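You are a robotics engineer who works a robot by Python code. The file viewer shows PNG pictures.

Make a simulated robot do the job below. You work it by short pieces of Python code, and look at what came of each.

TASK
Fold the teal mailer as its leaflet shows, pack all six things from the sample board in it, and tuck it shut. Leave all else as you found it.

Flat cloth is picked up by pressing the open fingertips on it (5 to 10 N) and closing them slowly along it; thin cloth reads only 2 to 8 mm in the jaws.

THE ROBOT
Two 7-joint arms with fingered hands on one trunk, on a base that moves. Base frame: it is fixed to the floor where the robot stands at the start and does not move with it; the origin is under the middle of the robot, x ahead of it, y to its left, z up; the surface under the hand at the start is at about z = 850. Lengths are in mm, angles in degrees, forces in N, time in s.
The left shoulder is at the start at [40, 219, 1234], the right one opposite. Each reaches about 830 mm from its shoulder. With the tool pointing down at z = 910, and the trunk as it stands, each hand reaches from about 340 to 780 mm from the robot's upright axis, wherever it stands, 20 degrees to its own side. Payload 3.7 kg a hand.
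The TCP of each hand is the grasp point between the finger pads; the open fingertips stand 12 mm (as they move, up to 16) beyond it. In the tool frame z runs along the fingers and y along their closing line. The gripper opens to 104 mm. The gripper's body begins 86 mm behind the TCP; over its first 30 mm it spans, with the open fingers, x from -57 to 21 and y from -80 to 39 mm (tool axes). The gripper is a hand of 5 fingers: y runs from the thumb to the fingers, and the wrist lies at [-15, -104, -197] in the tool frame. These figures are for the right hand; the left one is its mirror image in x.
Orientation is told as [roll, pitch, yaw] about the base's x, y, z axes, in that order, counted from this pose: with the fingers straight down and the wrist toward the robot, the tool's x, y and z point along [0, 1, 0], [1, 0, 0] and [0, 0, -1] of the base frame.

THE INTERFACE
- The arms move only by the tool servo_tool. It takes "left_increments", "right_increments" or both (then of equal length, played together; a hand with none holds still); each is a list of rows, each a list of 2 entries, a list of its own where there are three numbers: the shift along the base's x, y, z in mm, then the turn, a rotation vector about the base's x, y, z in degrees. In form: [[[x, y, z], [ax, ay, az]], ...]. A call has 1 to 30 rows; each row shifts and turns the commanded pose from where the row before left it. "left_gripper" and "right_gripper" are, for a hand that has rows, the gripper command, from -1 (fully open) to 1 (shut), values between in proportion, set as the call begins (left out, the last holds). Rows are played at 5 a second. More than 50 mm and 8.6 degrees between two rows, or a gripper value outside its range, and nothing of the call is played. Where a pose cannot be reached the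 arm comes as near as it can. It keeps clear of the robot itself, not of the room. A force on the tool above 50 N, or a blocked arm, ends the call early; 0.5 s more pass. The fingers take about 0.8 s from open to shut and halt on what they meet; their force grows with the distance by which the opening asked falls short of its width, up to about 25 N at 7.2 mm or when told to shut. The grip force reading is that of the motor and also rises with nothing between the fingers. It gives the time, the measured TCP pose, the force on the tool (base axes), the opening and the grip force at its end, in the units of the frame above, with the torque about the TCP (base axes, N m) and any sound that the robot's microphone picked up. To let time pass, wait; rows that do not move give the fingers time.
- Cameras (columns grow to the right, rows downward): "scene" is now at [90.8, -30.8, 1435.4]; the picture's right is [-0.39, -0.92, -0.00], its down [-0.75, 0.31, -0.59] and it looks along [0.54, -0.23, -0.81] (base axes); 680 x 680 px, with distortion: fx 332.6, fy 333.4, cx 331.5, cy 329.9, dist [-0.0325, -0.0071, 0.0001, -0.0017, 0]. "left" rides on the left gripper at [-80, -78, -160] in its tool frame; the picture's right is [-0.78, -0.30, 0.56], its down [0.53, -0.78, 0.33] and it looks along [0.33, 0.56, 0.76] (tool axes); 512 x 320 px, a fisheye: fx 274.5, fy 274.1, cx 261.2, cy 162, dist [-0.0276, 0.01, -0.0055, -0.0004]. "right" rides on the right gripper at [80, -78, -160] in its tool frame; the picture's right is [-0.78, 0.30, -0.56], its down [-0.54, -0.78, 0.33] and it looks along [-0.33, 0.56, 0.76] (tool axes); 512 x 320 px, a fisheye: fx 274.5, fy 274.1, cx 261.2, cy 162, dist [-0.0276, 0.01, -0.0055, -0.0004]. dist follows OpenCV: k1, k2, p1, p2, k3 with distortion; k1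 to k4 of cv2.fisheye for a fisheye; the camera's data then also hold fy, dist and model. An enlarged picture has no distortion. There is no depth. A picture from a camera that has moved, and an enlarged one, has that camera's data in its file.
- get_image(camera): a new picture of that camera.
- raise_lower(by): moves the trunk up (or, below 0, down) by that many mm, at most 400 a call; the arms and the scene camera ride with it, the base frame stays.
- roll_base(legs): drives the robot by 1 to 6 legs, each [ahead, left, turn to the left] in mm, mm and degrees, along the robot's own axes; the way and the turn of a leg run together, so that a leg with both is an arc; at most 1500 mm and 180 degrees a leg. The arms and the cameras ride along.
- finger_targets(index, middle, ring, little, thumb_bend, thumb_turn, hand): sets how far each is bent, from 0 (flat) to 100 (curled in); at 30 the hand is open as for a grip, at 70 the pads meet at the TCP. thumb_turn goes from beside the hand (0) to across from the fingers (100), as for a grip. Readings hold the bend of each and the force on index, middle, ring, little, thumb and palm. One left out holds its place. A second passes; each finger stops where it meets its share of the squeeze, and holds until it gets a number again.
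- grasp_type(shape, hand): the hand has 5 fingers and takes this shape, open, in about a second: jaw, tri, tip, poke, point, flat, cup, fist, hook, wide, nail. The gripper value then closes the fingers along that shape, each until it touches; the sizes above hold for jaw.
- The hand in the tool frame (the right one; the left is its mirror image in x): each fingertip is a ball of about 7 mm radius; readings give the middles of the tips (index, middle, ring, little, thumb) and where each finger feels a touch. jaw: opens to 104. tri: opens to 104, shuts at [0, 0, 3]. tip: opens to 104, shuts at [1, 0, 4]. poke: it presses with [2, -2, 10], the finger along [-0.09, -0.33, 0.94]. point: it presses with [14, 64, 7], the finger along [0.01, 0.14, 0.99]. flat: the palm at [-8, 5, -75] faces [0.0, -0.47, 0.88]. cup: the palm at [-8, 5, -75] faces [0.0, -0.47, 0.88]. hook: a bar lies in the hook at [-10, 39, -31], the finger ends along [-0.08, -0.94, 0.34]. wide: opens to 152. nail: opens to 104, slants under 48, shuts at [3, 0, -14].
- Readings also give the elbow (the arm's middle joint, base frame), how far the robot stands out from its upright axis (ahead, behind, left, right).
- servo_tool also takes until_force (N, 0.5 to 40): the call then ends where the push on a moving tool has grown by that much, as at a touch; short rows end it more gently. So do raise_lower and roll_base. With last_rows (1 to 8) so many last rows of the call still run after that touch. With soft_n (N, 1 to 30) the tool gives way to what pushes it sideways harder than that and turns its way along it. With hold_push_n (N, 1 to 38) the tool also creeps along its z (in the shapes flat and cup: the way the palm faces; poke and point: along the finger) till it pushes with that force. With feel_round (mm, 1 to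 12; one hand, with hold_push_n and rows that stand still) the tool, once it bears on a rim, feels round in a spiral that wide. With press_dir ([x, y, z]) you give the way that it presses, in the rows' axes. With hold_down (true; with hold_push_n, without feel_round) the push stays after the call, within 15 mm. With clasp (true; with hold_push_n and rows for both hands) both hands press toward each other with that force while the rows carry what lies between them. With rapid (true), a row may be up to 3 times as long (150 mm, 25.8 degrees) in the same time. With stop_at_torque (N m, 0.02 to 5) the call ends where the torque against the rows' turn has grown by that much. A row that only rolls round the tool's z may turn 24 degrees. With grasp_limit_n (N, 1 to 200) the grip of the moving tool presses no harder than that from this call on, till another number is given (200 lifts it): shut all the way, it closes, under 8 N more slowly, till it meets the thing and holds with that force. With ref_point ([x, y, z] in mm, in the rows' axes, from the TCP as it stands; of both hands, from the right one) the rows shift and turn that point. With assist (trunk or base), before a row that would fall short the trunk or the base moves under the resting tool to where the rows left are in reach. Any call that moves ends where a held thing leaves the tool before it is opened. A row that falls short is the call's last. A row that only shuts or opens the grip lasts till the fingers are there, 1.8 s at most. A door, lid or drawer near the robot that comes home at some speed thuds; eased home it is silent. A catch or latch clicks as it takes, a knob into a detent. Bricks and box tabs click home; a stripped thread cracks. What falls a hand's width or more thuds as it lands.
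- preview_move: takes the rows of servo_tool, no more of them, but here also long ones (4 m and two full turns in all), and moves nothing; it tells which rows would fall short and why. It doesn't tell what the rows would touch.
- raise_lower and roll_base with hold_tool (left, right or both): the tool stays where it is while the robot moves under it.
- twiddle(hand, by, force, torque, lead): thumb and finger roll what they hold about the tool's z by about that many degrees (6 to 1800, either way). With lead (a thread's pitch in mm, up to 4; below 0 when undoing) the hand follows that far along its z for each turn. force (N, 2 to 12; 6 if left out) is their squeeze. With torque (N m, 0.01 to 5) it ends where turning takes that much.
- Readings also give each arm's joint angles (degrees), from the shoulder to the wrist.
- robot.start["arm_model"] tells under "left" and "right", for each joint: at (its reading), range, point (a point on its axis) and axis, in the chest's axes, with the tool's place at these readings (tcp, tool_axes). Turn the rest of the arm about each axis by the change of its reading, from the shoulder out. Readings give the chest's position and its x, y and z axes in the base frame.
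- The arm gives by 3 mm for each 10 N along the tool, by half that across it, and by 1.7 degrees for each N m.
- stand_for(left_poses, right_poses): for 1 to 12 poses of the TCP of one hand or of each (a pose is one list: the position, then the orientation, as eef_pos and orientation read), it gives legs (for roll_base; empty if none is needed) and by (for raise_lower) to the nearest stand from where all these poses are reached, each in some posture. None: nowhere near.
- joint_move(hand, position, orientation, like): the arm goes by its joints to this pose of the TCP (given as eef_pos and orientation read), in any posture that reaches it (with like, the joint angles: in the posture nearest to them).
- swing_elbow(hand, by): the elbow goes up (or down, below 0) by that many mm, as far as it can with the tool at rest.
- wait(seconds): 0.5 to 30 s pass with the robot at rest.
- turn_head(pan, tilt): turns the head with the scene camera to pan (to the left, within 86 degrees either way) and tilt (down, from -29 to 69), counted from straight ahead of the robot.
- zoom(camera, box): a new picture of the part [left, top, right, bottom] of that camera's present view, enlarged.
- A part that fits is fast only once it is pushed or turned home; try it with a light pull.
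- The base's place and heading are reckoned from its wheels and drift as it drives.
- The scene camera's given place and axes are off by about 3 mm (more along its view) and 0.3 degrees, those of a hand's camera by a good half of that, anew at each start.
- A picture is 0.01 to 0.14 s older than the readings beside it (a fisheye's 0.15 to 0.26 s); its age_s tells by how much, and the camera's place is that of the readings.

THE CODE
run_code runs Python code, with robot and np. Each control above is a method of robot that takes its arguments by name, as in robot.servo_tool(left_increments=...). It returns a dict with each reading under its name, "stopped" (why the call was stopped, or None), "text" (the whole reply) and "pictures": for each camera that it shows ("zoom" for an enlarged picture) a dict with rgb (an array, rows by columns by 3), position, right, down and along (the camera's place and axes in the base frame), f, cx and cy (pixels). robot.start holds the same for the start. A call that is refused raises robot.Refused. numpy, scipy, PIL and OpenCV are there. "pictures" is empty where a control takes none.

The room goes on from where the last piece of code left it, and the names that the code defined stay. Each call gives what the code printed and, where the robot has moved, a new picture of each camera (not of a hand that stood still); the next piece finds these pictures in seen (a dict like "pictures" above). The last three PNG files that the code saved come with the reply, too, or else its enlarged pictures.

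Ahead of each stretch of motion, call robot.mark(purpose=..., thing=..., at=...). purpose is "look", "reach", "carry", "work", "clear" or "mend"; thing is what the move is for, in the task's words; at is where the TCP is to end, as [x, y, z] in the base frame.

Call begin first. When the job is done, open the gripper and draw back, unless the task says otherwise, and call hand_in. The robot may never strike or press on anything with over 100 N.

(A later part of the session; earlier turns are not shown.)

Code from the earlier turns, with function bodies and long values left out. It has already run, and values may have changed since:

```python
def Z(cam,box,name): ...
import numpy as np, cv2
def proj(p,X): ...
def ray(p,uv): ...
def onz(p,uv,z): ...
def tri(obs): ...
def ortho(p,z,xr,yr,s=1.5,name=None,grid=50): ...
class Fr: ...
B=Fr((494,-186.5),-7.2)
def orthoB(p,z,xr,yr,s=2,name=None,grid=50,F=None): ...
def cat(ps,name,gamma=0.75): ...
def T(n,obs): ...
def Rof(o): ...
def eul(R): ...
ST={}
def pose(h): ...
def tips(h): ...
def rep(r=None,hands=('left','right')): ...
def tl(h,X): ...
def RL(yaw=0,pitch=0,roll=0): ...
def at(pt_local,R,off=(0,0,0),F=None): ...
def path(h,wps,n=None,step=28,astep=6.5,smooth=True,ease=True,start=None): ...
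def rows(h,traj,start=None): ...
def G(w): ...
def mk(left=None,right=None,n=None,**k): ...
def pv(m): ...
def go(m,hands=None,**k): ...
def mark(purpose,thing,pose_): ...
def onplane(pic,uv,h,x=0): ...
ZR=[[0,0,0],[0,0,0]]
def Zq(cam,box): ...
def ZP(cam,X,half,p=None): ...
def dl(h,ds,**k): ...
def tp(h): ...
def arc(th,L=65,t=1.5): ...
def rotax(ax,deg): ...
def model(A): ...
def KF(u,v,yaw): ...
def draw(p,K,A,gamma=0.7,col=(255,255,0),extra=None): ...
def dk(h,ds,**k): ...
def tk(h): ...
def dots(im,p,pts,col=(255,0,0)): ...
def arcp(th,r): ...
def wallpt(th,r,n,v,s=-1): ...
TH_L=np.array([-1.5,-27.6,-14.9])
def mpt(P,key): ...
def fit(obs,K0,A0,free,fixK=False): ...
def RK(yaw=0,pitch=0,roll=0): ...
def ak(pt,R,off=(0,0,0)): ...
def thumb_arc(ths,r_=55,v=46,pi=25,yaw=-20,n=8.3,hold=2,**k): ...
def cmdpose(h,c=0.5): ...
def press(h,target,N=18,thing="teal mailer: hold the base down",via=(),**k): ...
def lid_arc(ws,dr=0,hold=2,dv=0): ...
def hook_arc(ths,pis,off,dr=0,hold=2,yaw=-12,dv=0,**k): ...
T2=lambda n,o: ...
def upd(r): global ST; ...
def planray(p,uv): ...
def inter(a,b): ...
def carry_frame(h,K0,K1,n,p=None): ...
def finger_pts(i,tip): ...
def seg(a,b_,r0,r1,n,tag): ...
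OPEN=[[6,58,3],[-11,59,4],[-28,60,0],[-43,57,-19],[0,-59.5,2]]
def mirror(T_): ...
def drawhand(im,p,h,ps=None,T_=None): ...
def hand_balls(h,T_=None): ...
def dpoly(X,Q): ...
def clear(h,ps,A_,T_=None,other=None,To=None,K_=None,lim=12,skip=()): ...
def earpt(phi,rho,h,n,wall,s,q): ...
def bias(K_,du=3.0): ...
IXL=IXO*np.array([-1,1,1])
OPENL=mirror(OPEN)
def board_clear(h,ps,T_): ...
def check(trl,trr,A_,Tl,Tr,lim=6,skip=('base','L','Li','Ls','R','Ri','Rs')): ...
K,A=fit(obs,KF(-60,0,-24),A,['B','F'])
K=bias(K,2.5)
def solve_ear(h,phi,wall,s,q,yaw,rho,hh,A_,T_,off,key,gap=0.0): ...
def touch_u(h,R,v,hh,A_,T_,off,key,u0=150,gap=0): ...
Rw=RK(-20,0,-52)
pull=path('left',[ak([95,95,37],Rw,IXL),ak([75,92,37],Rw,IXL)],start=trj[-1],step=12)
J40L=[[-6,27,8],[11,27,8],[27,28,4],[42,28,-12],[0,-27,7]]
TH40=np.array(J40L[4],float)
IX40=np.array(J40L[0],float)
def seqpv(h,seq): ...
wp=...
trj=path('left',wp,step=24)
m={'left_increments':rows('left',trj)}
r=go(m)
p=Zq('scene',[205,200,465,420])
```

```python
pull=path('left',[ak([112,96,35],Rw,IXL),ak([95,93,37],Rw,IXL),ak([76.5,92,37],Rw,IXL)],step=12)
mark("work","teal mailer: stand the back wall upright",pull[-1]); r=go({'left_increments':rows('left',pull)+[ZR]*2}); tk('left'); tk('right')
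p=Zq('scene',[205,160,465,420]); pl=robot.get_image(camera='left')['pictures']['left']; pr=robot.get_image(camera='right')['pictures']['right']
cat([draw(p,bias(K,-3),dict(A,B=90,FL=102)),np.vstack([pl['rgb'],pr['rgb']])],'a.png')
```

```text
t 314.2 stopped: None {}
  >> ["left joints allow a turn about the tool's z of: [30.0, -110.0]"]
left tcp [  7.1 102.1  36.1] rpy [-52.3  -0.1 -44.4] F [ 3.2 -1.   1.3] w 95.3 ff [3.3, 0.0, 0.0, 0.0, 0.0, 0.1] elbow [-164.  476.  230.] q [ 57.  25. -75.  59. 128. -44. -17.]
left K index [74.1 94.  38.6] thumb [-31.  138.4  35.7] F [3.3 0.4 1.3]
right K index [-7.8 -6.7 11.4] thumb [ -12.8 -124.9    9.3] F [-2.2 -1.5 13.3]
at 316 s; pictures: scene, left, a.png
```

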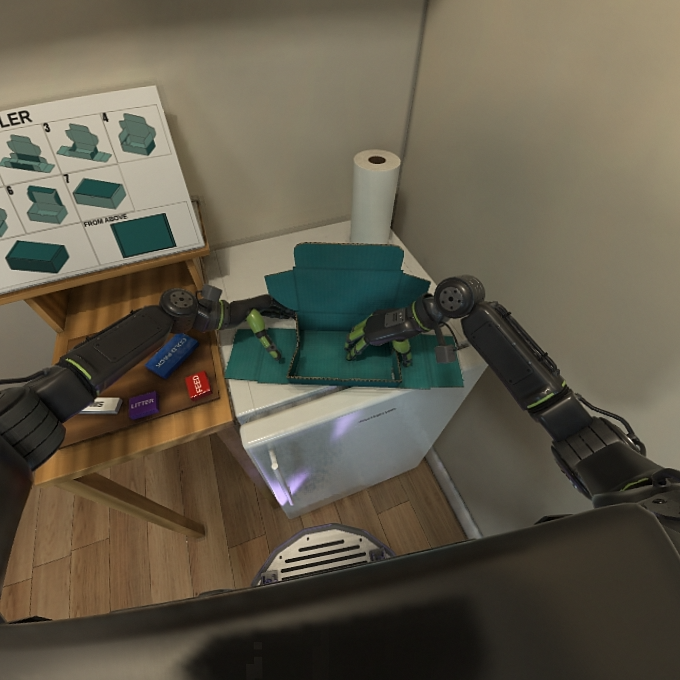

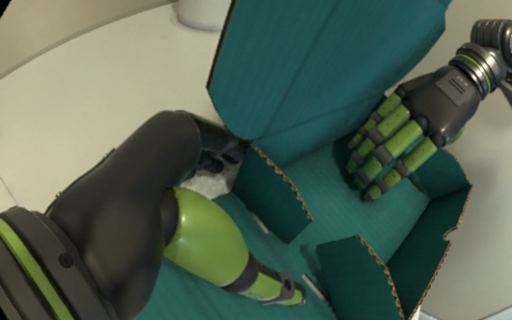

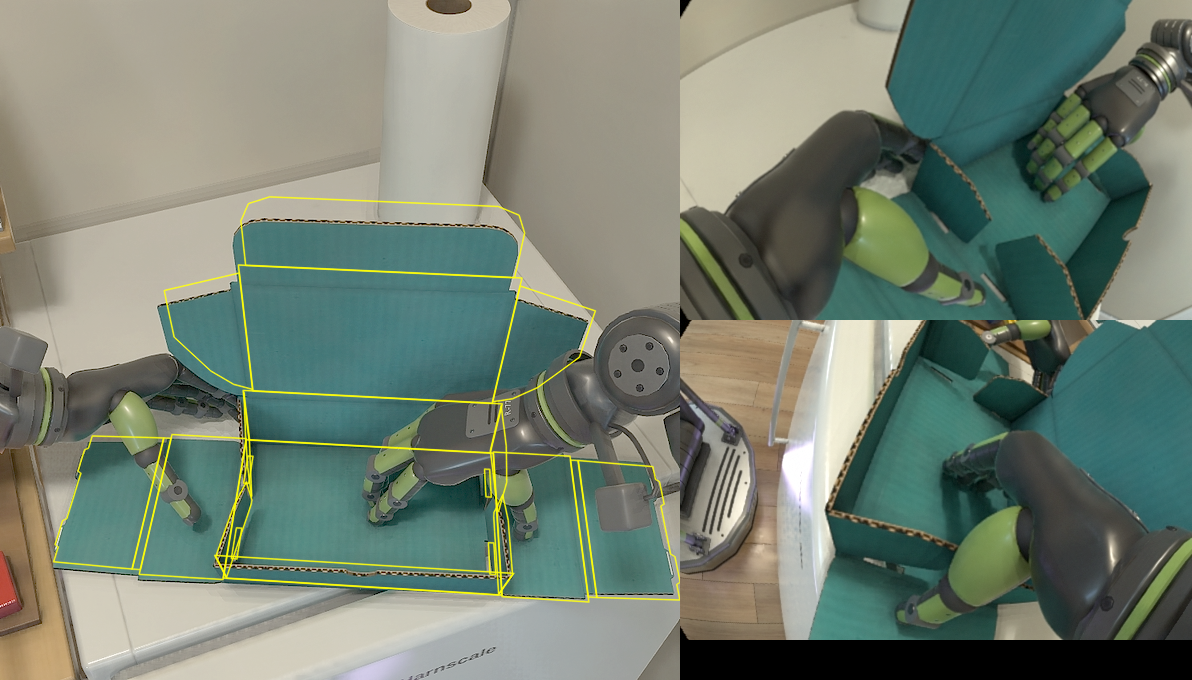

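```python
pa=Zq('scene',[215,315,315,395]); pb=Zq('scene',[375,325,475,405])
cat([pa,pb],'a.png')
P=model(A); 
for k in ('L','Li','F','FL'): print(k,np.round(P[k],1).tolist())
```

```text
L [[-70.0, 107.6, 2.6], [-70.0, 173.4, 2.6], [70.0, 173.4, 2.6], [70.0, 107.6, 2.6]]
Li [[-65.7, 179.9, 2.6], [-63.5, 242.9, 2.6], [-50.0, 242.9, 2.6], [-48.0, 245.9, 2.6], [-25.0, 245.9, 2.6], [-23.0, 242.9, 2.6], [23.0, 242.9, 2.6], [25.0, 245.9, 2.6], [48.0, 245.9, 2.6], [50.0, 242.9, 2.6], [63.5, 242.9, 2.6], [65.7, 179.9, 2.6]]
F [[-68.7, -105.0, 2.6], [-85.5, -105.0, 65.4], [-85.5, 105.0, 65.4], [-68.7, 105.0, 2.6]]
FL [[-69.6, 104.5, 6.0], [-9.9, 99.1, 22.0], [-8.2, 98.9, 25.0], [-18.8, 98.9, 64.6], [-46.0, 101.0, 71.8], [-85.0, 104.5, 63.5]]
at 318 s; pictures: a.png
```

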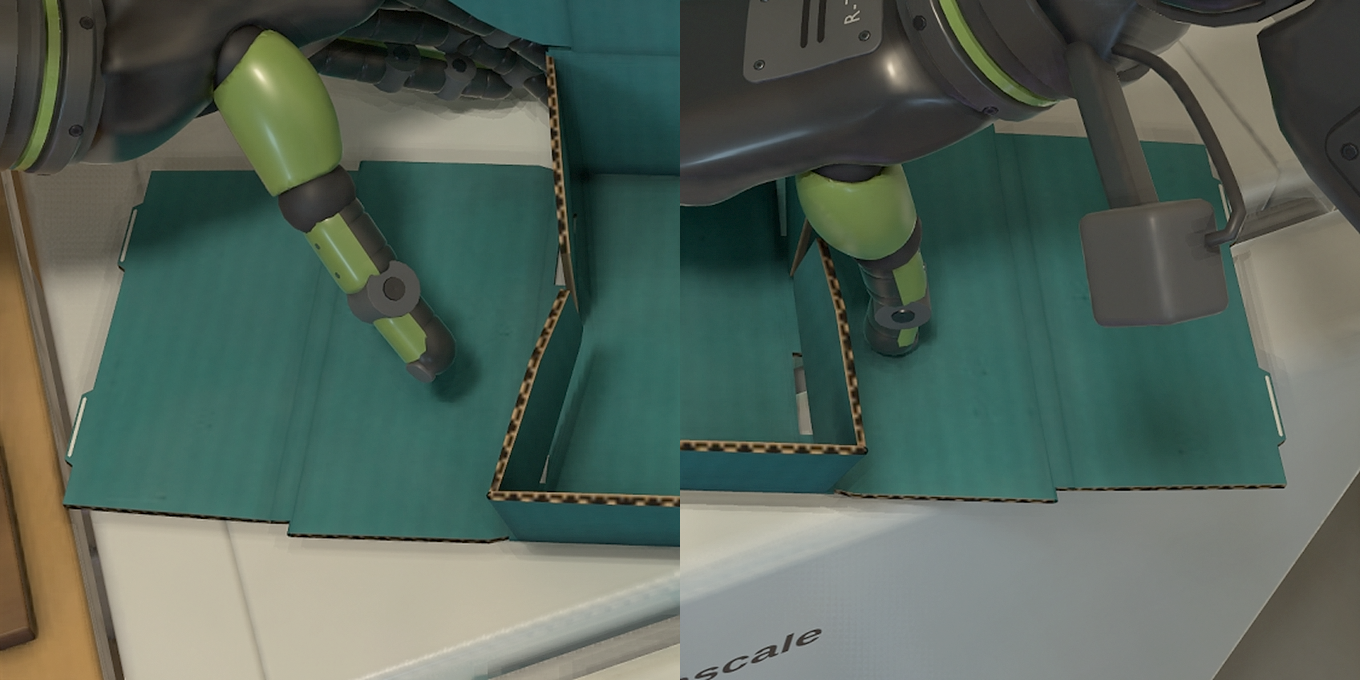

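```python
obs=[(pa,(65,504),('Li',1)),(pa,(151,171),('Li',10)),(pa,(361,161),('L',2)),(pa,(289,535),('L',1)),(pa,(491,496),('F',2)),(pa,(550,57),('B',2)),
(pb,(1284-680,486),('Ri',1)),(pb,(1056-680,500),('R',1)),(pb,(863-680,450),('F',1)),(pb,(995-680,133),('R',2)),(pb,(1205-680,144),('Ri',10))]
K1,A1=fit(obs,bias(K,-3),dict(A,B=91),['F','B'])
K=bias(K1,3); print(np.round(B.l(K.o),1),K.yaw-B.yaw); A.update(F=A1['F'],B=A1['B'],FL=102)
tk('left'); tk('right')
print(np.round(B.l(K.w(np.array([[45,246,0],[30,246,0],[-12,-125,0.]])))))
```

```text
K [-69.1   8.6 -22.9] {'F': 71.0, 'B': 96.1} res [2.7 1.6 1.  1.4 1.4 1.8 3.1 1.5 1.7 3.5 2.5]
[-66.3   7.4   0. ] -22.868497918342268
left K index [79.6 89.2 38.6] thumb [-24.  137.   35.7] F [3.3 0.3 1.3]
right K index [-5.5 -8.7 11.4] thumb [ -14.3 -126.7    9.3] F [-2.2 -1.4 13.3]
[[  71.  217.    0.]
 [  57.  222.    0.]
 [-126. -103.    0.]]
at 318 s; pictures: none, as the robot has not moved
```

```python
rep()
J40=[[6,27,8],[-11,27,8],[-27,28,4],[-42,28,-12],[0,-27,7]]; IX40R=np.array(J40[0],float)
WR=np.array([-15,-104,-197.])
seq=[ak([-20,-120,110],RK(70,10)),ak([-48,-262,10],RK(50,32),TH40),ak([-48,-240,-9],RK(50,35),TH40),ak([-45,-230,30],RK(60,35),TH40),ak([-40,-178,101],RK(75,25)),ak([-35,-109,103],RK(88,-30)),ak([-10,-190,95],RK(70,15),IX40R),ak([-10,-110,120],RK(85,15),IX40R),ak([-10,-62,78],RK(90,15),IX40R),ak([-8,-104,32],RK(90,0))]
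seqpv('right',seq)
for s in seq: print(np.round(B.l(s[0]+s[1]@WR)),np.round(np.linalg.norm(B.l(s[0]+s[1]@WR)-np.array([-515,-20,384]))),clear('right',s,{},J40,other=False,lim=-99))
am=robot.start['arm_model']['right']; print(am if len(str(am))<2500 else str(am)[:2500])
```

```text
left tcp [  7.1 102.1  36.1] rpy [-52.3  -0.1 -44.4] F [ 3.2 -1.   1.3] w 95.3 ff [3.3, 0.0, 0.0, 0.0, 0.0, 0.1] elbow [-164.  476.  230.] q [ 57.  25. -75.  59. 128. -44. -17.]
right tcp [-99.3 -52.8  12.3] rpy [-0.4 -1.8 59.4] F [-2.6 -0.4 13.3] w 94.0 ff [0.1, 4.1, 0.0, 0.0, 9.5, 0.1] elbow [-429. -212.  151.] q [ 23.  34. -24.  98.  68. -77. -45.]
every row is in reach
[-213. -206.  286.] 368.0 {}
[-360. -308.  142.] 407.0 {'table': ('thumb3', 3), 'WALL': ('wrist', 21)}
[-357. -291.  114.] 414.0 {'table': ('thumb3', -16)}
[-332. -308.  153.] 412.0 {'WALL': ('wrist', 21)}
[-269. -290.  236.] 394.0 {}
[-124.  -78.  326.] 400.0 {}
[-256. -310.  259.] 408.0 {'WALL': ('wrist', 19)}
[-184. -259.  284.] 420.0 {}
[-150. -219.  242.] 439.0 {}
[-141. -187.  229.] 438.0 {}
{'at': [16.08, 43.74, 11.6, 123.99, 45.87, -101.2, 15.7], 'range': [[-66.0, 170.0], [-23.0, 147.0], [-147.0, 147.0], [2.0, 144.0], [-164.0, 164.0], [-115.0, 115.0], [-172.0, 172.0]], 'point': [[37.2, -148.6, 0.9], [37.2, -217.1, 1.0], [56.4, -283.0, -64.9], [119.3, -439.7, -210.5], [192.2, -427.7, -149.5], [318.6, -374.5, -5.2], [351.8, -374.6, -49.0]], 'axis': [[0.0, -1.0, 0.0017], [-0.9602, -0.0005, -0.2792], [0.2017, -0.6925, -0.6926], [-0.3822, -0.7067, 0.5953], [0.6349, 0.2672, 0.7249], [0.2158, -0.9623, 0.1657], [0.6044, -0.0017, -0.7967]], 'slides': [False, False, False, False, False, False, False], 'tcp': [423.7, -359.9, -202.1], 'tool_axes': [[-0.0001, 1.0, -0.0023], [1.0, 0.0002, 0.0032], [0.0032, -0.0023, -1.0]]}
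at 321 s; pictures: scene
```

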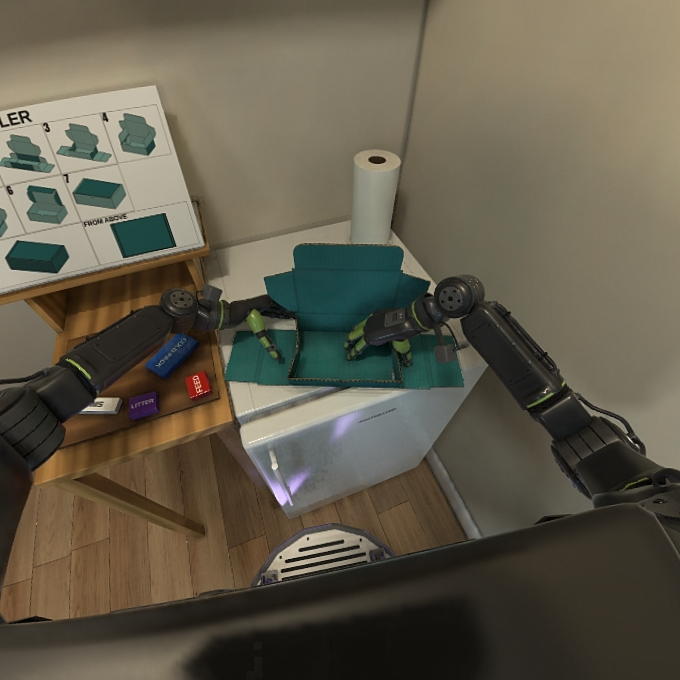

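```python
mark("reach","teal mailer: front and back walls, to hold them upright",ak([0,85,38],RK(0,0,-62)))
r=robot.finger_targets(index=14,middle=14,ring=14,little=14,thumb_bend=0,hand='left'); rep(r,('left',)); print(ST['left_fingertips'],{k:v for k,v in r.items() if 'bend' in k}); t=tk('left'); print(np.round(t))
rep(None,('right',))
pl=robot.get_image(camera='left')['pictures']['left']; p=Zq('scene',[205,200,465,420])
cat([draw(p,bias(K,-3),dict(A,B=76)),pl],'a.png')
```

```text
t 322.7 stopped: None {}
left tcp [  7.  100.5  35.1] rpy [-52.2   0.1 -44.5] F [-0.2 -0.  -1. ] w 147.5 ff [0.5, 0.0, 0.1, 0.0, 0.0, 0.1] elbow [-164.  476.  230.] q [ 57.  25. -76.  59. 128. -45. -17.]
[[-8.2, 84.1, -12.7], [10.9, 86.3, -4.2], [29.6, 81.5, -9.5], [48.3, 69.0, -27.9], [2.0, -78.6, -7.9]] {'left_bend': [10.0, 14.0, 14.0, 14.0, 0.0, 100.0], 'right_bend': [30.0, 30.0, 30.0, 31.0, 38.0, 97.0]}
left K index [111.4  87.9  49.2] thumb [-38.9 150.2  38.5] F [-0.2 -0.1 -1. ]
[[111.  88.  49.]
 [115.  92.  29.]
 [117. 108.  17.]
 [115. 137.  14.]
 [-39. 150.  38.]]
right tcp [-98.6 -53.2  12.3] rpy [-0.6 -1.8 59.6] F [ 0.2 -0.7 13.5] w 94.0 ff [0.1, 3.8, 0.0, 0.1, 9.8, 0.0] elbow [-429. -212.  151.] q [ 23.  34. -24.  98.  68. -77. -46.]
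at 324 s; pictures: scene, left, a.png
```

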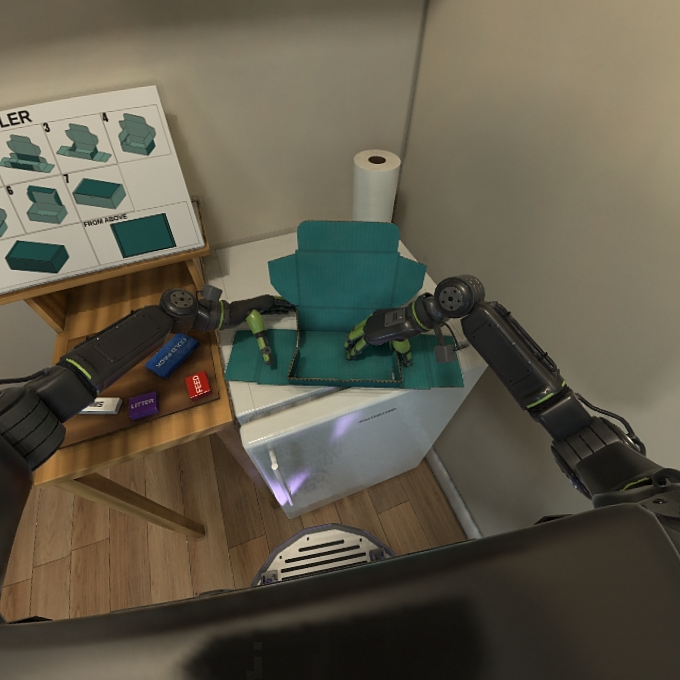

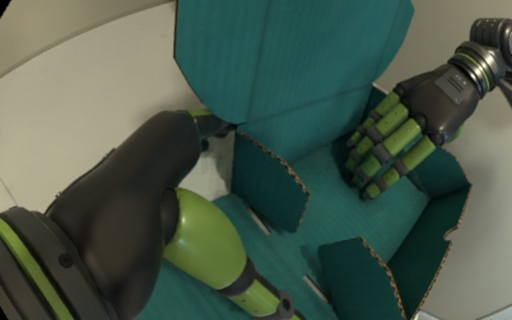

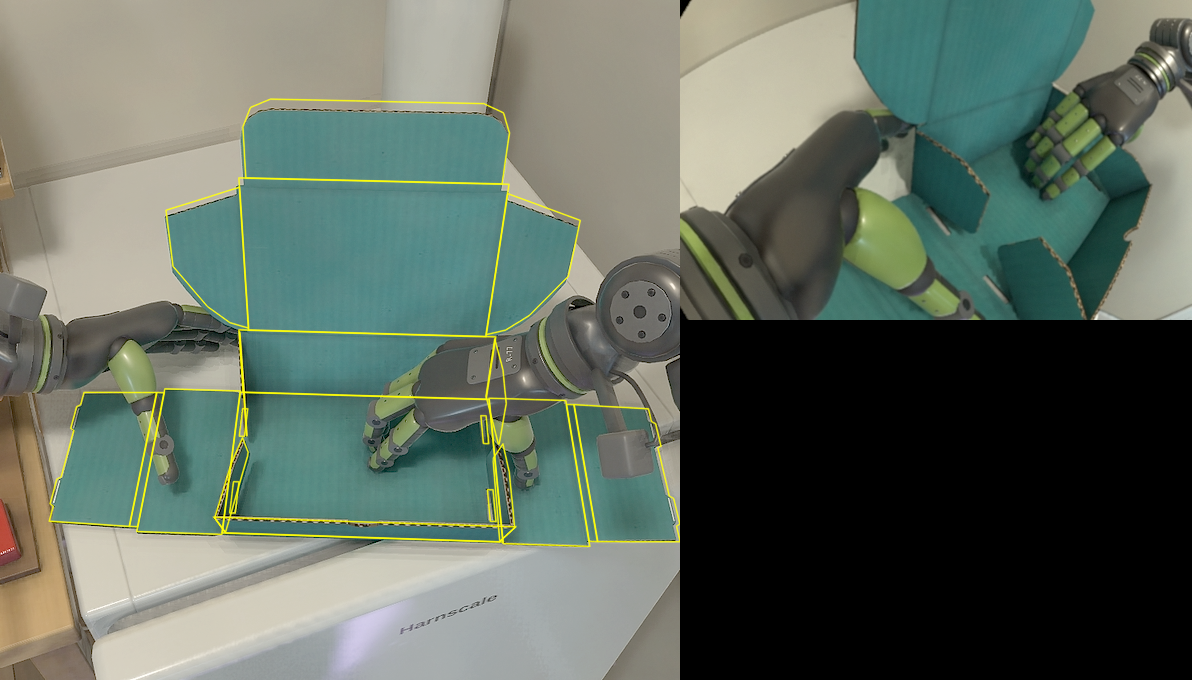

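```python
r=robot.grasp_type(shape='wide',hand='left'); rep(r,('left',)); print(ST['left_fingertips'],{k:v for k,v in r.items() if 'bend' in k}); t=tk('left'); print(np.round(t))
pr=Zq('right',[220,0,400,110]); p=Zq('scene',[195,275,325,385])
cat([drawhand(p['rgb'].copy(),p,'left'),pr],'a.png')
```

```text
t 326.9 stopped: None {}
left tcp [  6.9 100.7  35.2] rpy [-52.2   0.  -44.5] F [-0.3  0.3  0.3] w 150.3 ff [0.1, 0.0, 0.0, 0.0, 0.0, 0.0] elbow [-164.  476.  230.] q [ 57.  25. -76.  59. 128. -45. -17.]
[[-6.1, 82.7, -15.4], [11.0, 85.0, -13.2], [27.2, 81.8, -15.0], [46.0, 76.4, -36.9], [2.0, -83.9, -14.8]] {'left_bend': [13.0, 15.0, 14.0, 0.0, 0.0, 100.0], 'right_bend': [30.0, 30.0, 30.0, 31.0, 38.0, 97.0]}
left K index [111.2  91.8  49.5] thumb [-42.  157.4  42.7] F [-0.4  0.1  0.3]
[[111.  92.  49.]
 [117.  99.  35.]
 [118. 111.  23.]
 [123. 140.  21.]
 [-42. 157.  43.]]
at 328 s; pictures: scene, left, a.png
```

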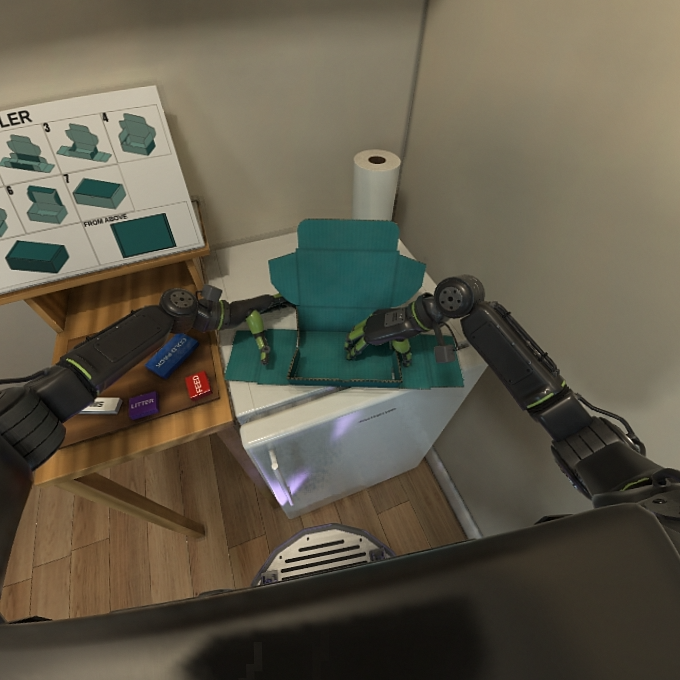

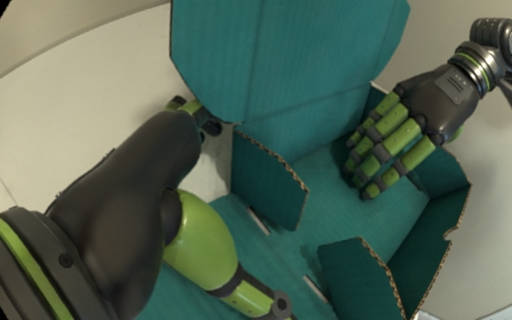

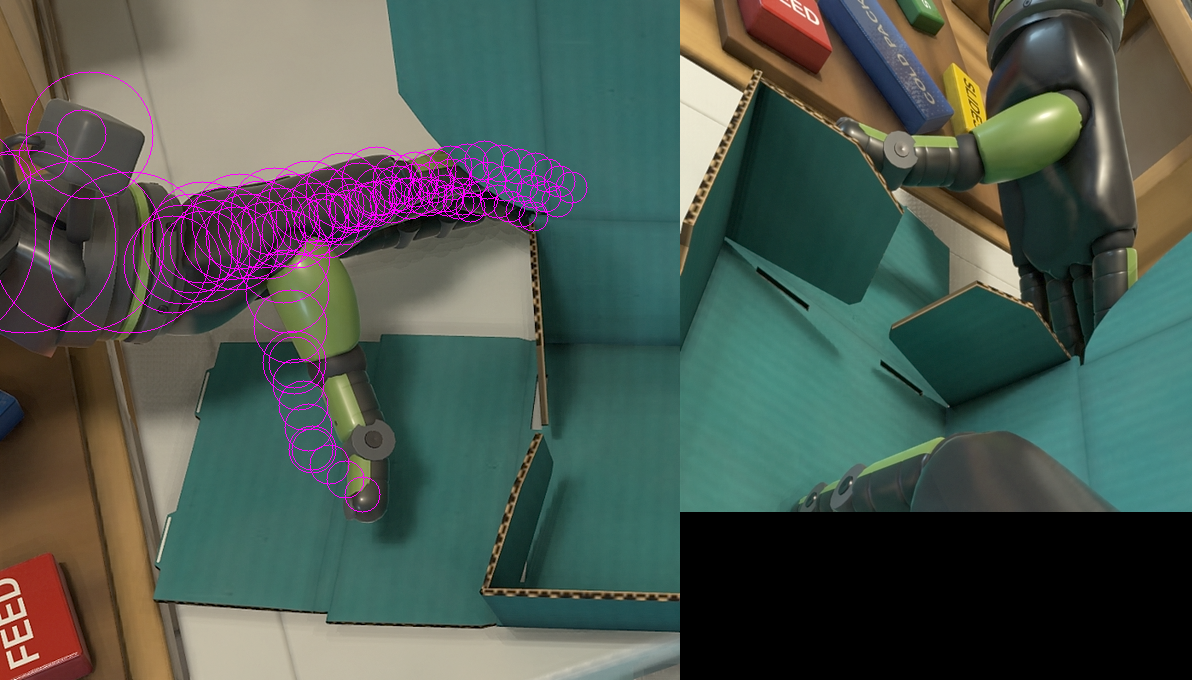

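```python
def thumbdraw(p,h,ps,T_):
    im=np.clip((p['rgb']/255.)**0.7*255,0,255).astype(np.uint8).copy()
    P,r_,tag=hand_balls(h,T_); X=P@ps[1].T+ps[0]
    for x,rr,tg in zip(X,r_,tag):
        if tg.startswith('thumb') or tg.startswith('index'):
            z=(x-p['position'])@p['along']; c=proj(p,x); cv2.circle(im,(int(c[0]),int(c[1])),int(p['f']*rr/z),(255,0,255),1)
    return im
psa=(B.w([7.1,102.1,36.1]),RL(-44.4,0,-52.3))
plz=Zq('left',[330,70,490,230])
cat([thumbdraw(pa,'left',psa,OPENL),thumbdraw(pb,'right',pose('right'),ST['right_fingertips']),thumbdraw(plz,'right',pose('right'),ST['right_fingertips'])],'a.png',1.0)
print(ST['right_fingertips'])
```

```text
[[6.6, 59.1, 2.7], [-11.3, 58.6, 3.9], [-26.5, 59.8, -0.4], [-43.6, 55.8, -19.2], [-0.6, -59.0, 1.2]]
at 330 s; pictures: a.png
```

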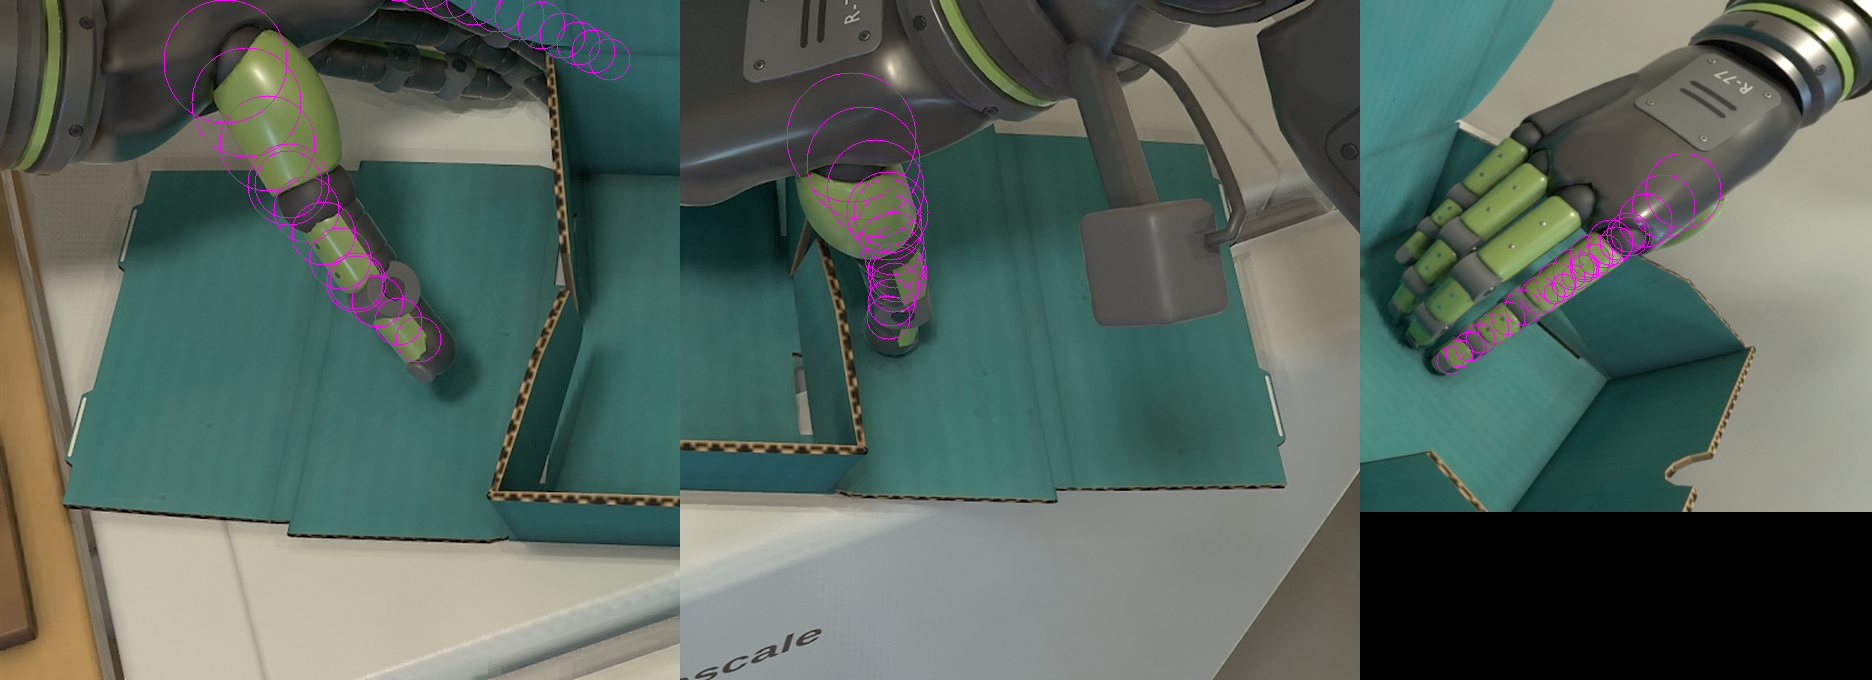

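```python
A.update(B=78,lid=1)
THO=np.array([0,-59.5,2.])
wp=[ak([-32,158,38],RK(-14,0,-52),THO),ak([-68,152,40],RK(5,0,-50),THO),ak([-97,126,40],RK(18,0,-48),THO),ak([-97,102,40],RK(20,0,-48),THO),ak([-88,96,40],RK(20,0,-48),THO)]
trj=path('left',wp,step=20)
check(trj,None,A,OPENL,OPEN,skip=('base',))
push=[ak([u,95,40],RK(20,0,-48),THO) for u in (-84,-80,-77,-75.5)]
print(clear('left',push[-1],dict(A,F=92),OPENL,lim=8))
m={'left_increments':rows('left',trj+push)+[ZR]}; pv(m)
```

```text
0 L [ 31. 126.  37.] {'B': ('index3', -3), 'BL': ('index3', -3)}
1 L [ 29. 137.  38.] {'B': ('index3', 3), 'BL': ('index3', 3)}
10 L [-41. 123.  41.] {'F': ('thumb3', 5), 'FL': ('thumb3', 5)}
11 L [-33. 118.  41.] {'F': ('thumb3', -3), 'FL': ('thumb3', -3)}
{'F': ('thumb3', 0), 'FL': ('thumb3', 2)}
17 rows: every row is in reach
left fingertips at the last pose, as now bent (base frame): [[554.0, -68.0, 905.0], [555.0, -57.0, 892.0], [558.0, -44.0, 883.0], [558.0, -14.0, 883.0], [390.0, -34.0, 901.0]]
at 332 s; pictures: scene
```

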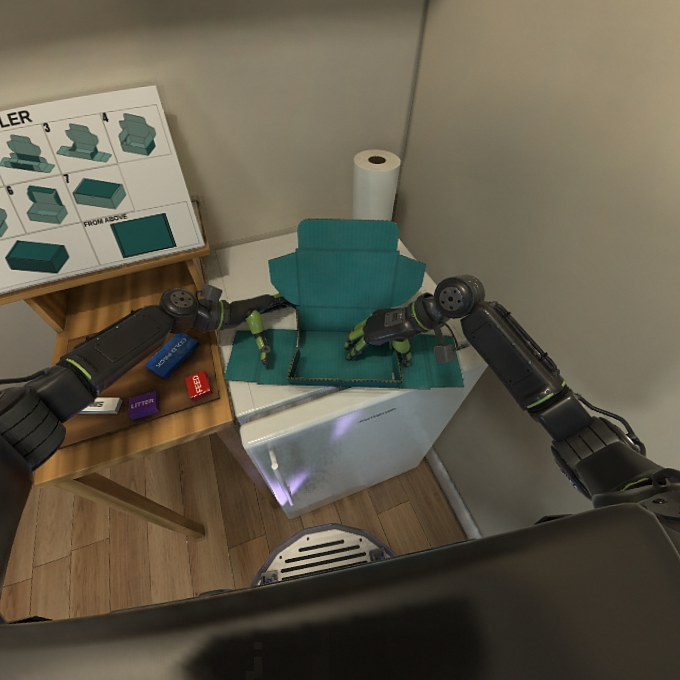

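```python
wp=[ak([-24,166,38],RK(-20,0,-52),THO),ak([-38,172,39],RK(-10,0,-52),THO),ak([-70,156,40],RK(6,0,-50),THO),ak([-97,126,40],RK(18,0,-48),THO)]
trj=path('left',wp,step=20)
check(trj,None,A,OPENL,OPEN,skip=('base',))
mark("reach","teal mailer: front wall, to stand it upright",push[0])
r=go({'left_increments':rows('left',trj)},left_gripper=-0.37); print(ST['left_fingertips']); t=tk('left')
p=Zq('scene',[195,290,325,400]); cat([thumbdraw(p,'left',pose('left'),ST['left_fingertips'])],'a.png',1)
```

```text
0 L [ 33. 126.  37.] {'B': ('index3', -1), 'BL': ('index3', -1)}
1 L [ 35. 137.  38.] {'B': ('index3', 3), 'BL': ('index3', 3)}
t 336.0 stopped: None {}
  >> ["left joints allow a turn about the tool's z of: [330.0, -10.0]"]
left tcp [-46.7 157.9  41.3] rpy [-47.7   0.   -4.8] F [-0.  -0.5 -0.4] w 104.4 ff [0.0, 0.1, 0.0, 0.1, 0.1, 0.0] elbow [-134.  517.  386.] q [  93.   32. -143.  111.  154.   39.    9.]
[[-5.7, 58.9, 3.0], [11.5, 58.5, 4.1], [27.5, 59.6, 0.4], [42.9, 57.2, -18.7], [0.2, -59.3, 2.5]]
left K index [ 17.5 158.8  43.5] thumb [-96.2 126.3  39.5] F [ 0.2 -0.5 -0.4]
at 337 s; pictures: scene, left, a.png
```

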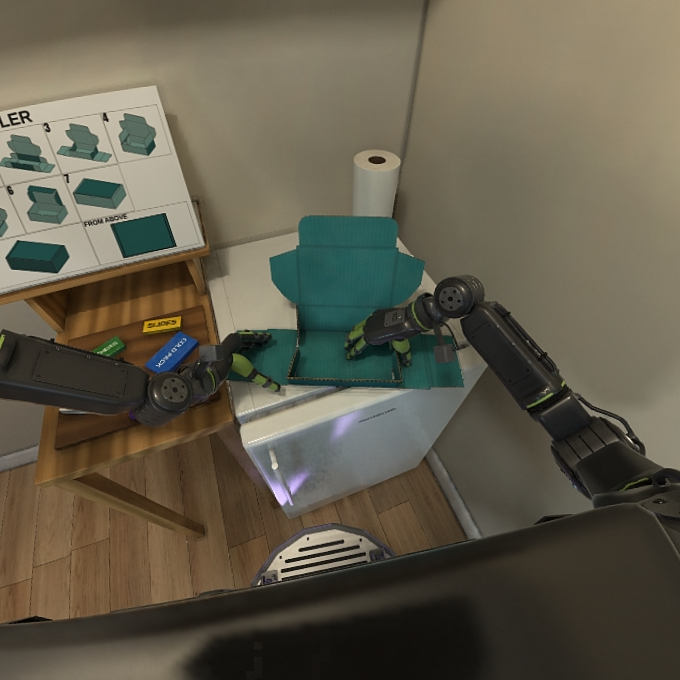

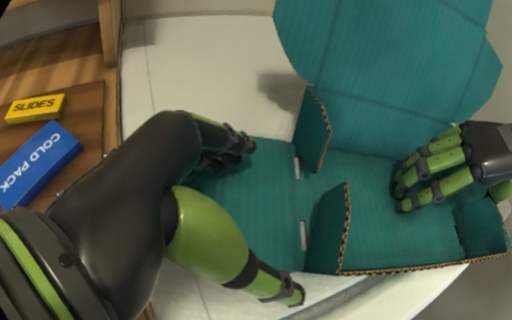

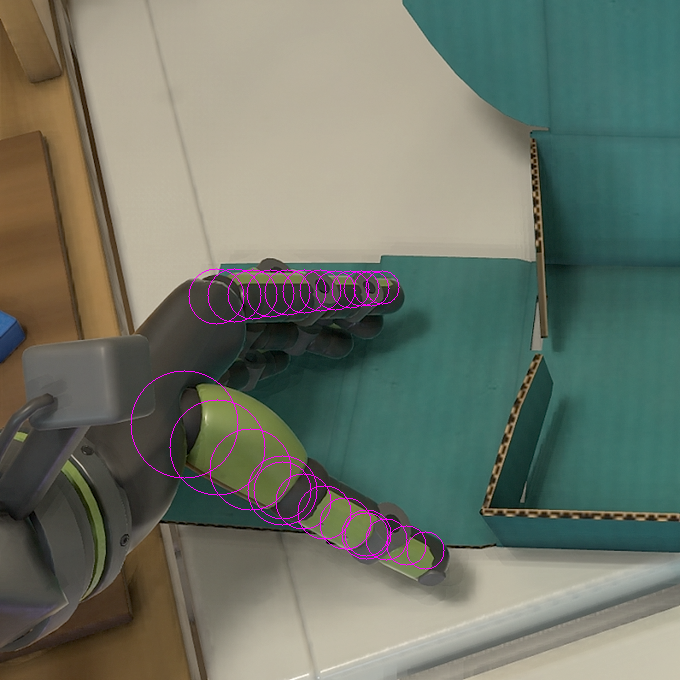

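```python
def toprow(p):
    g=p['rgb'].astype(float); teal=(g[...,1]-g[...,0])>25
    col=teal[:,300:380]; return np.mean(np.argmax(col,axis=0))
out=[]
for i in range(3):
    pz=Zq('scene',[290,195,410,315]); 
    r=robot.wait(seconds=2); out.append((r['time'],toprow(pz)))
print(out)
for b in (70,73,76,79): print(b,proj(pz,bias(K,-3).w(model(dict(B=b,lid=1))['tuck'][3:5].mean(0))))
```

```text
[(341.2, np.float64(125.4625)), (344.0, np.float64(125.425)), (346.8, np.float64(125.35))]
70 [335.02702769 101.93314481]
73 [335.45044723 113.39860201]
76 [335.79359209 127.5889892 ]
79 [336.05022706 144.58543804]
at 347 s; pictures: scene, 396_zoom.png, 398_zoom.png, 400_zoom.png
```

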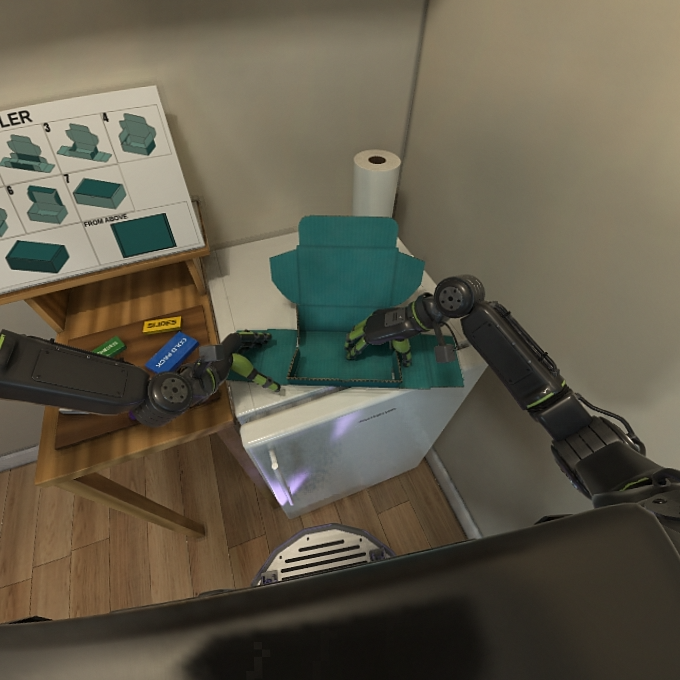

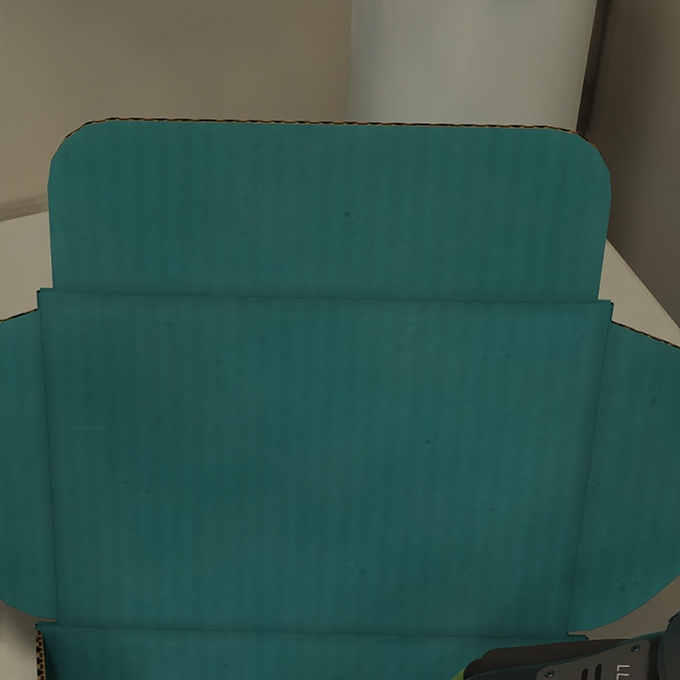

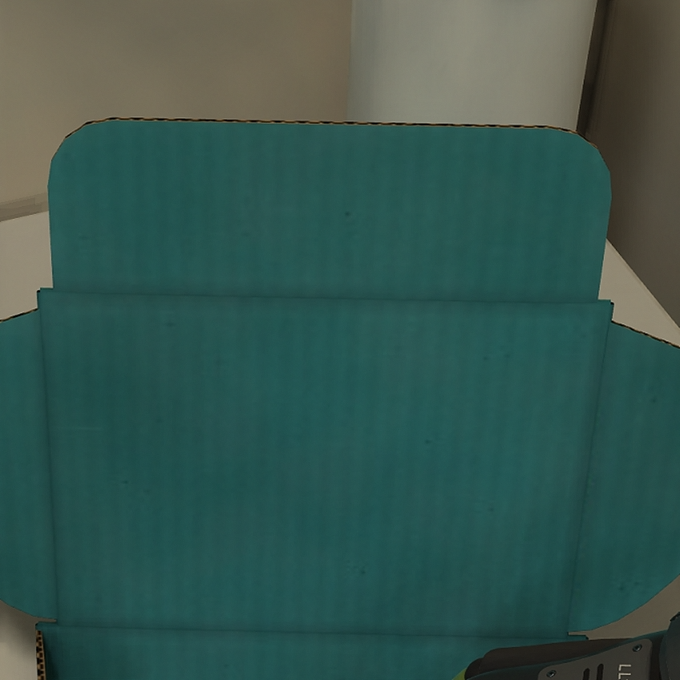

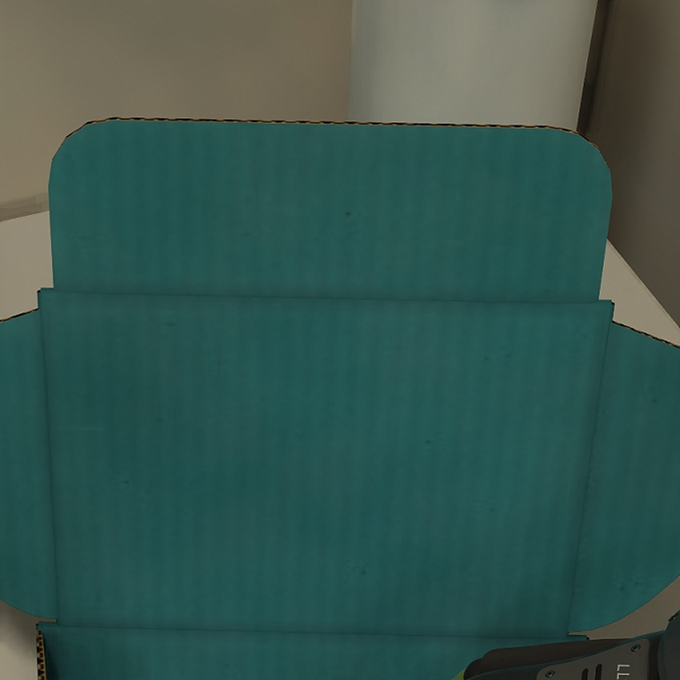

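```python
A.update(B=75)
trj=path('left',[ak([-97,104,40],RK(20,0,-48),THO),ak([-90,96,42],RK(20,0,-48),THO),ak([-75,95,43],RK(20,0,-48),THO)],step=9)
mark("work","teal mailer: stand the front wall upright",trj[-1])
r=go({'left_increments':rows('left',trj)+[ZR]*2}); tk('left'); tk('right')
p=Zq('scene',[205,200,465,420]); cat([draw(p,bias(K,-3),dict(A,F=90)),robot.get_image(camera='left')['pictures']['left']],'a.png')
```

```text
t 350.1 stopped: None {}
  >> ["left joints allow a turn about the tool's z of: [280.0, 0.0]"]
left tcp [-39.7 123.1  43.4] rpy [-48.1  -0.3  -3.1] F [-0.7  0.2 -1.1] w 103.9 ff [0.0, 0.0, 0.0, 0.0, 1.1, 0.0] elbow [-128.  491.  374.] q [  91.   28. -138.  108.  162.   41.    5.]
left K index [ 37.  131.2  45.9] thumb [-76.2  96.3  42.6] F [-0.8 -0.1 -1.1]
right K index [-5.6 -9.6 10.6] thumb [ -15.5 -127.7    8. ] F [ 1.5 -0.5 13.3]
at 351 s; pictures: scene, left, a.png
```

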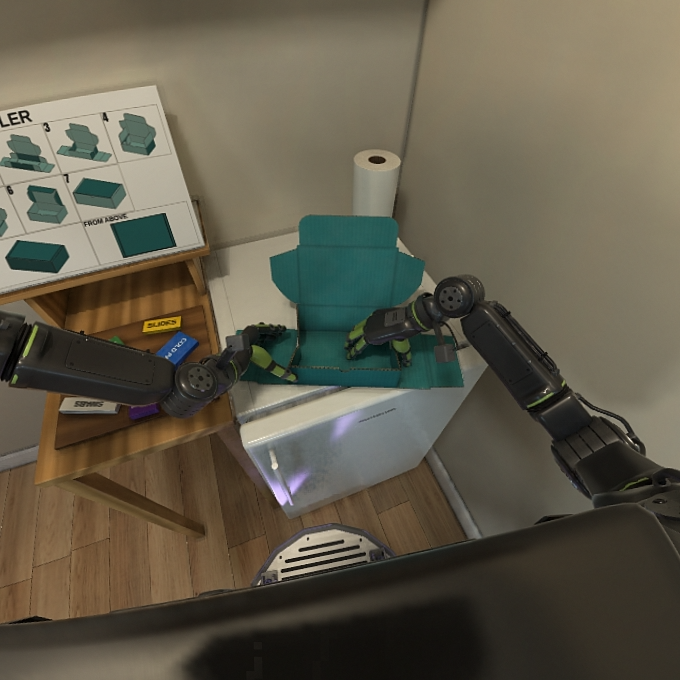

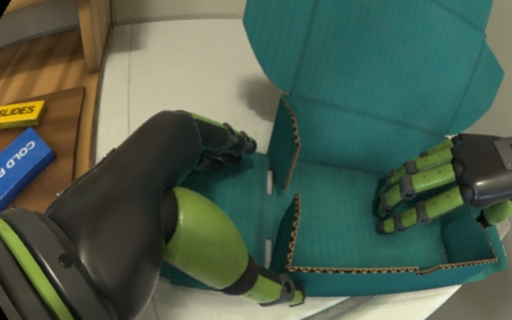

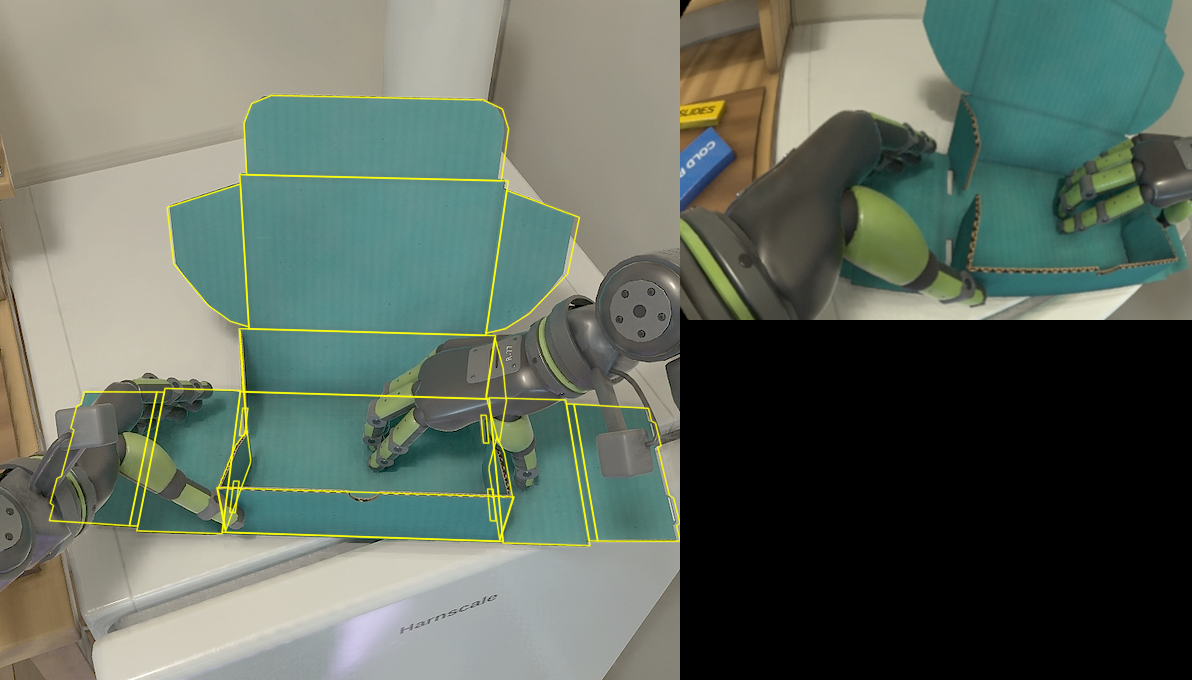

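```python
A.update(F=80,FL=104)
NAILL=[[-1,27.5,-14],[11,15,-25],[27,15,-26],[42,12,-32],list(TH_L)]
Rn=RK(-68,18)
tgt=ak([48,262,8.5],Rn,TH_L)
hov=ak([42,272,30],Rn,TH_L)
wp=[ak([-86,104,43],RK(19,0,-48),THO),ak([-90,135,48],RK(12,0,-45),THO),ak([-60,200,58],RK(-20,6,-28),THO),(hov[0]+np.array([0,0,28.]),hov[1])]
trj=path('left',wp,step=26,astep=7)
check(trj,None,A,OPENL,OPEN,skip=('base',))
m={'left_increments':rows('left',trj)}; pv(m)
seqpv('left',wp+[hov,tgt])
print(clear('left',tgt,A,NAILL,lim=15),board_clear('left',tgt,NAILL), clear('left',trj[-1],A,OPENL,lim=15),board_clear('left',trj[-1],OPENL))
```

```text
0 L [-30. 125.  44.] {'F': ('thumb3', 2), 'FL': ('thumb3', 2)}
18 L [ 55. 244.  52.] {'BOARD': ('thumb3', 4)}
19 rows: every row is in reach
left fingertips at the last pose, as now bent (base frame): [[586.0, -44.0, 918.0], [603.0, -46.0, 917.0], [619.0, -47.0, 921.0], [636.0, -42.0, 939.0], [606.0, 65.0, 884.0]]
every row is in reach
{'Li': ('thumb3', 9), 'table': ('thumb3', 2)} ('thumb2', 10) {} ('thumb3', 4)
at 354 s; pictures: scene
```

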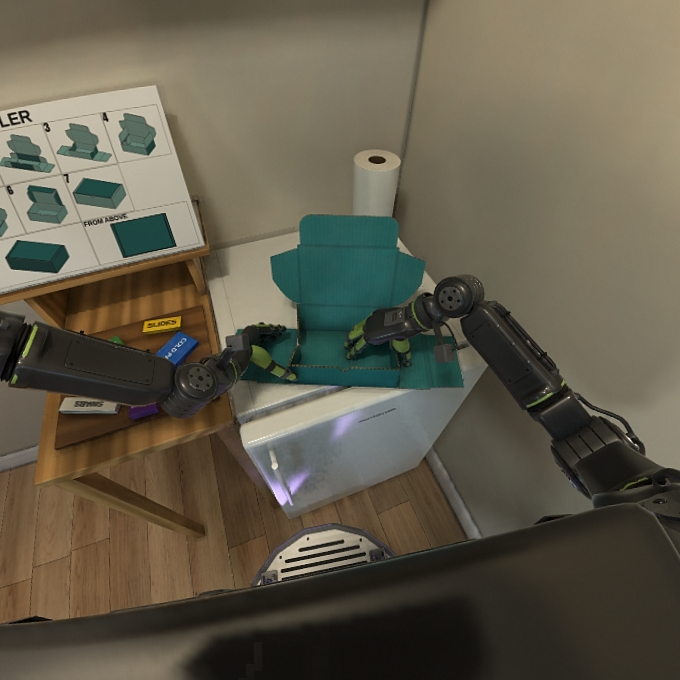

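```python
wp[-1]=(hov[0]+np.array([0,0,36.]),hov[1])
trj=path('left',wp,step=26,astep=7)
mark("reach","teal mailer: edge of the left side panel",tgt)
r=go({'left_increments':rows('left',trj)})
r=robot.grasp_type(shape='nail',hand='left'); rep(r,('left',)); print(ST['left_fingertips']); t=tk('left')
p=Zq('scene',[165,200,465,420]); cat([draw(p,bias(K,-3),A),robot.get_image(camera='left')['pictures']['left']],'a.png')
```

```text
t 359.0 stopped: None {}
  >> ["left joints allow a turn about the tool's z of: [30.0, -40.0]"]
left tcp [ 82.3 212.1  61.2] rpy [ -0.3 -18.1 -90.6] F [-0.   0.8  0.2] w 104.5 ff [0.1, 0.0, 0.0, 0.0, 0.1, 0.0] elbow [-149.  515.  290.] q [ 70.  33. -84.  56. 135. -55. -82.]
t 360.2 stopped: None {}
left tcp [ 81.1 210.5  61.2] rpy [ -0.4 -18.1 -90.6] F [-0.2  0.1 -0.6] w 97.8 ff [0.0, 0.0, 0.0, 0.0, 0.1, 0.1] elbow [-149.  515.  290.] q [ 70.  33. -84.  56. 135. -55. -82.]
[[-0.9, 58.3, 2.8], [9.1, -2.1, -45.3], [25.1, -6.5, -53.0], [36.2, -8.7, -54.9], [-0.8, -60.3, 1.9]]
left K index [ 77.3 192.   76.7] thumb [ 34.6 296.6  40.7] F [-0.2 -0.  -0.6]
at 361 s; pictures: scene, left, a.png
```

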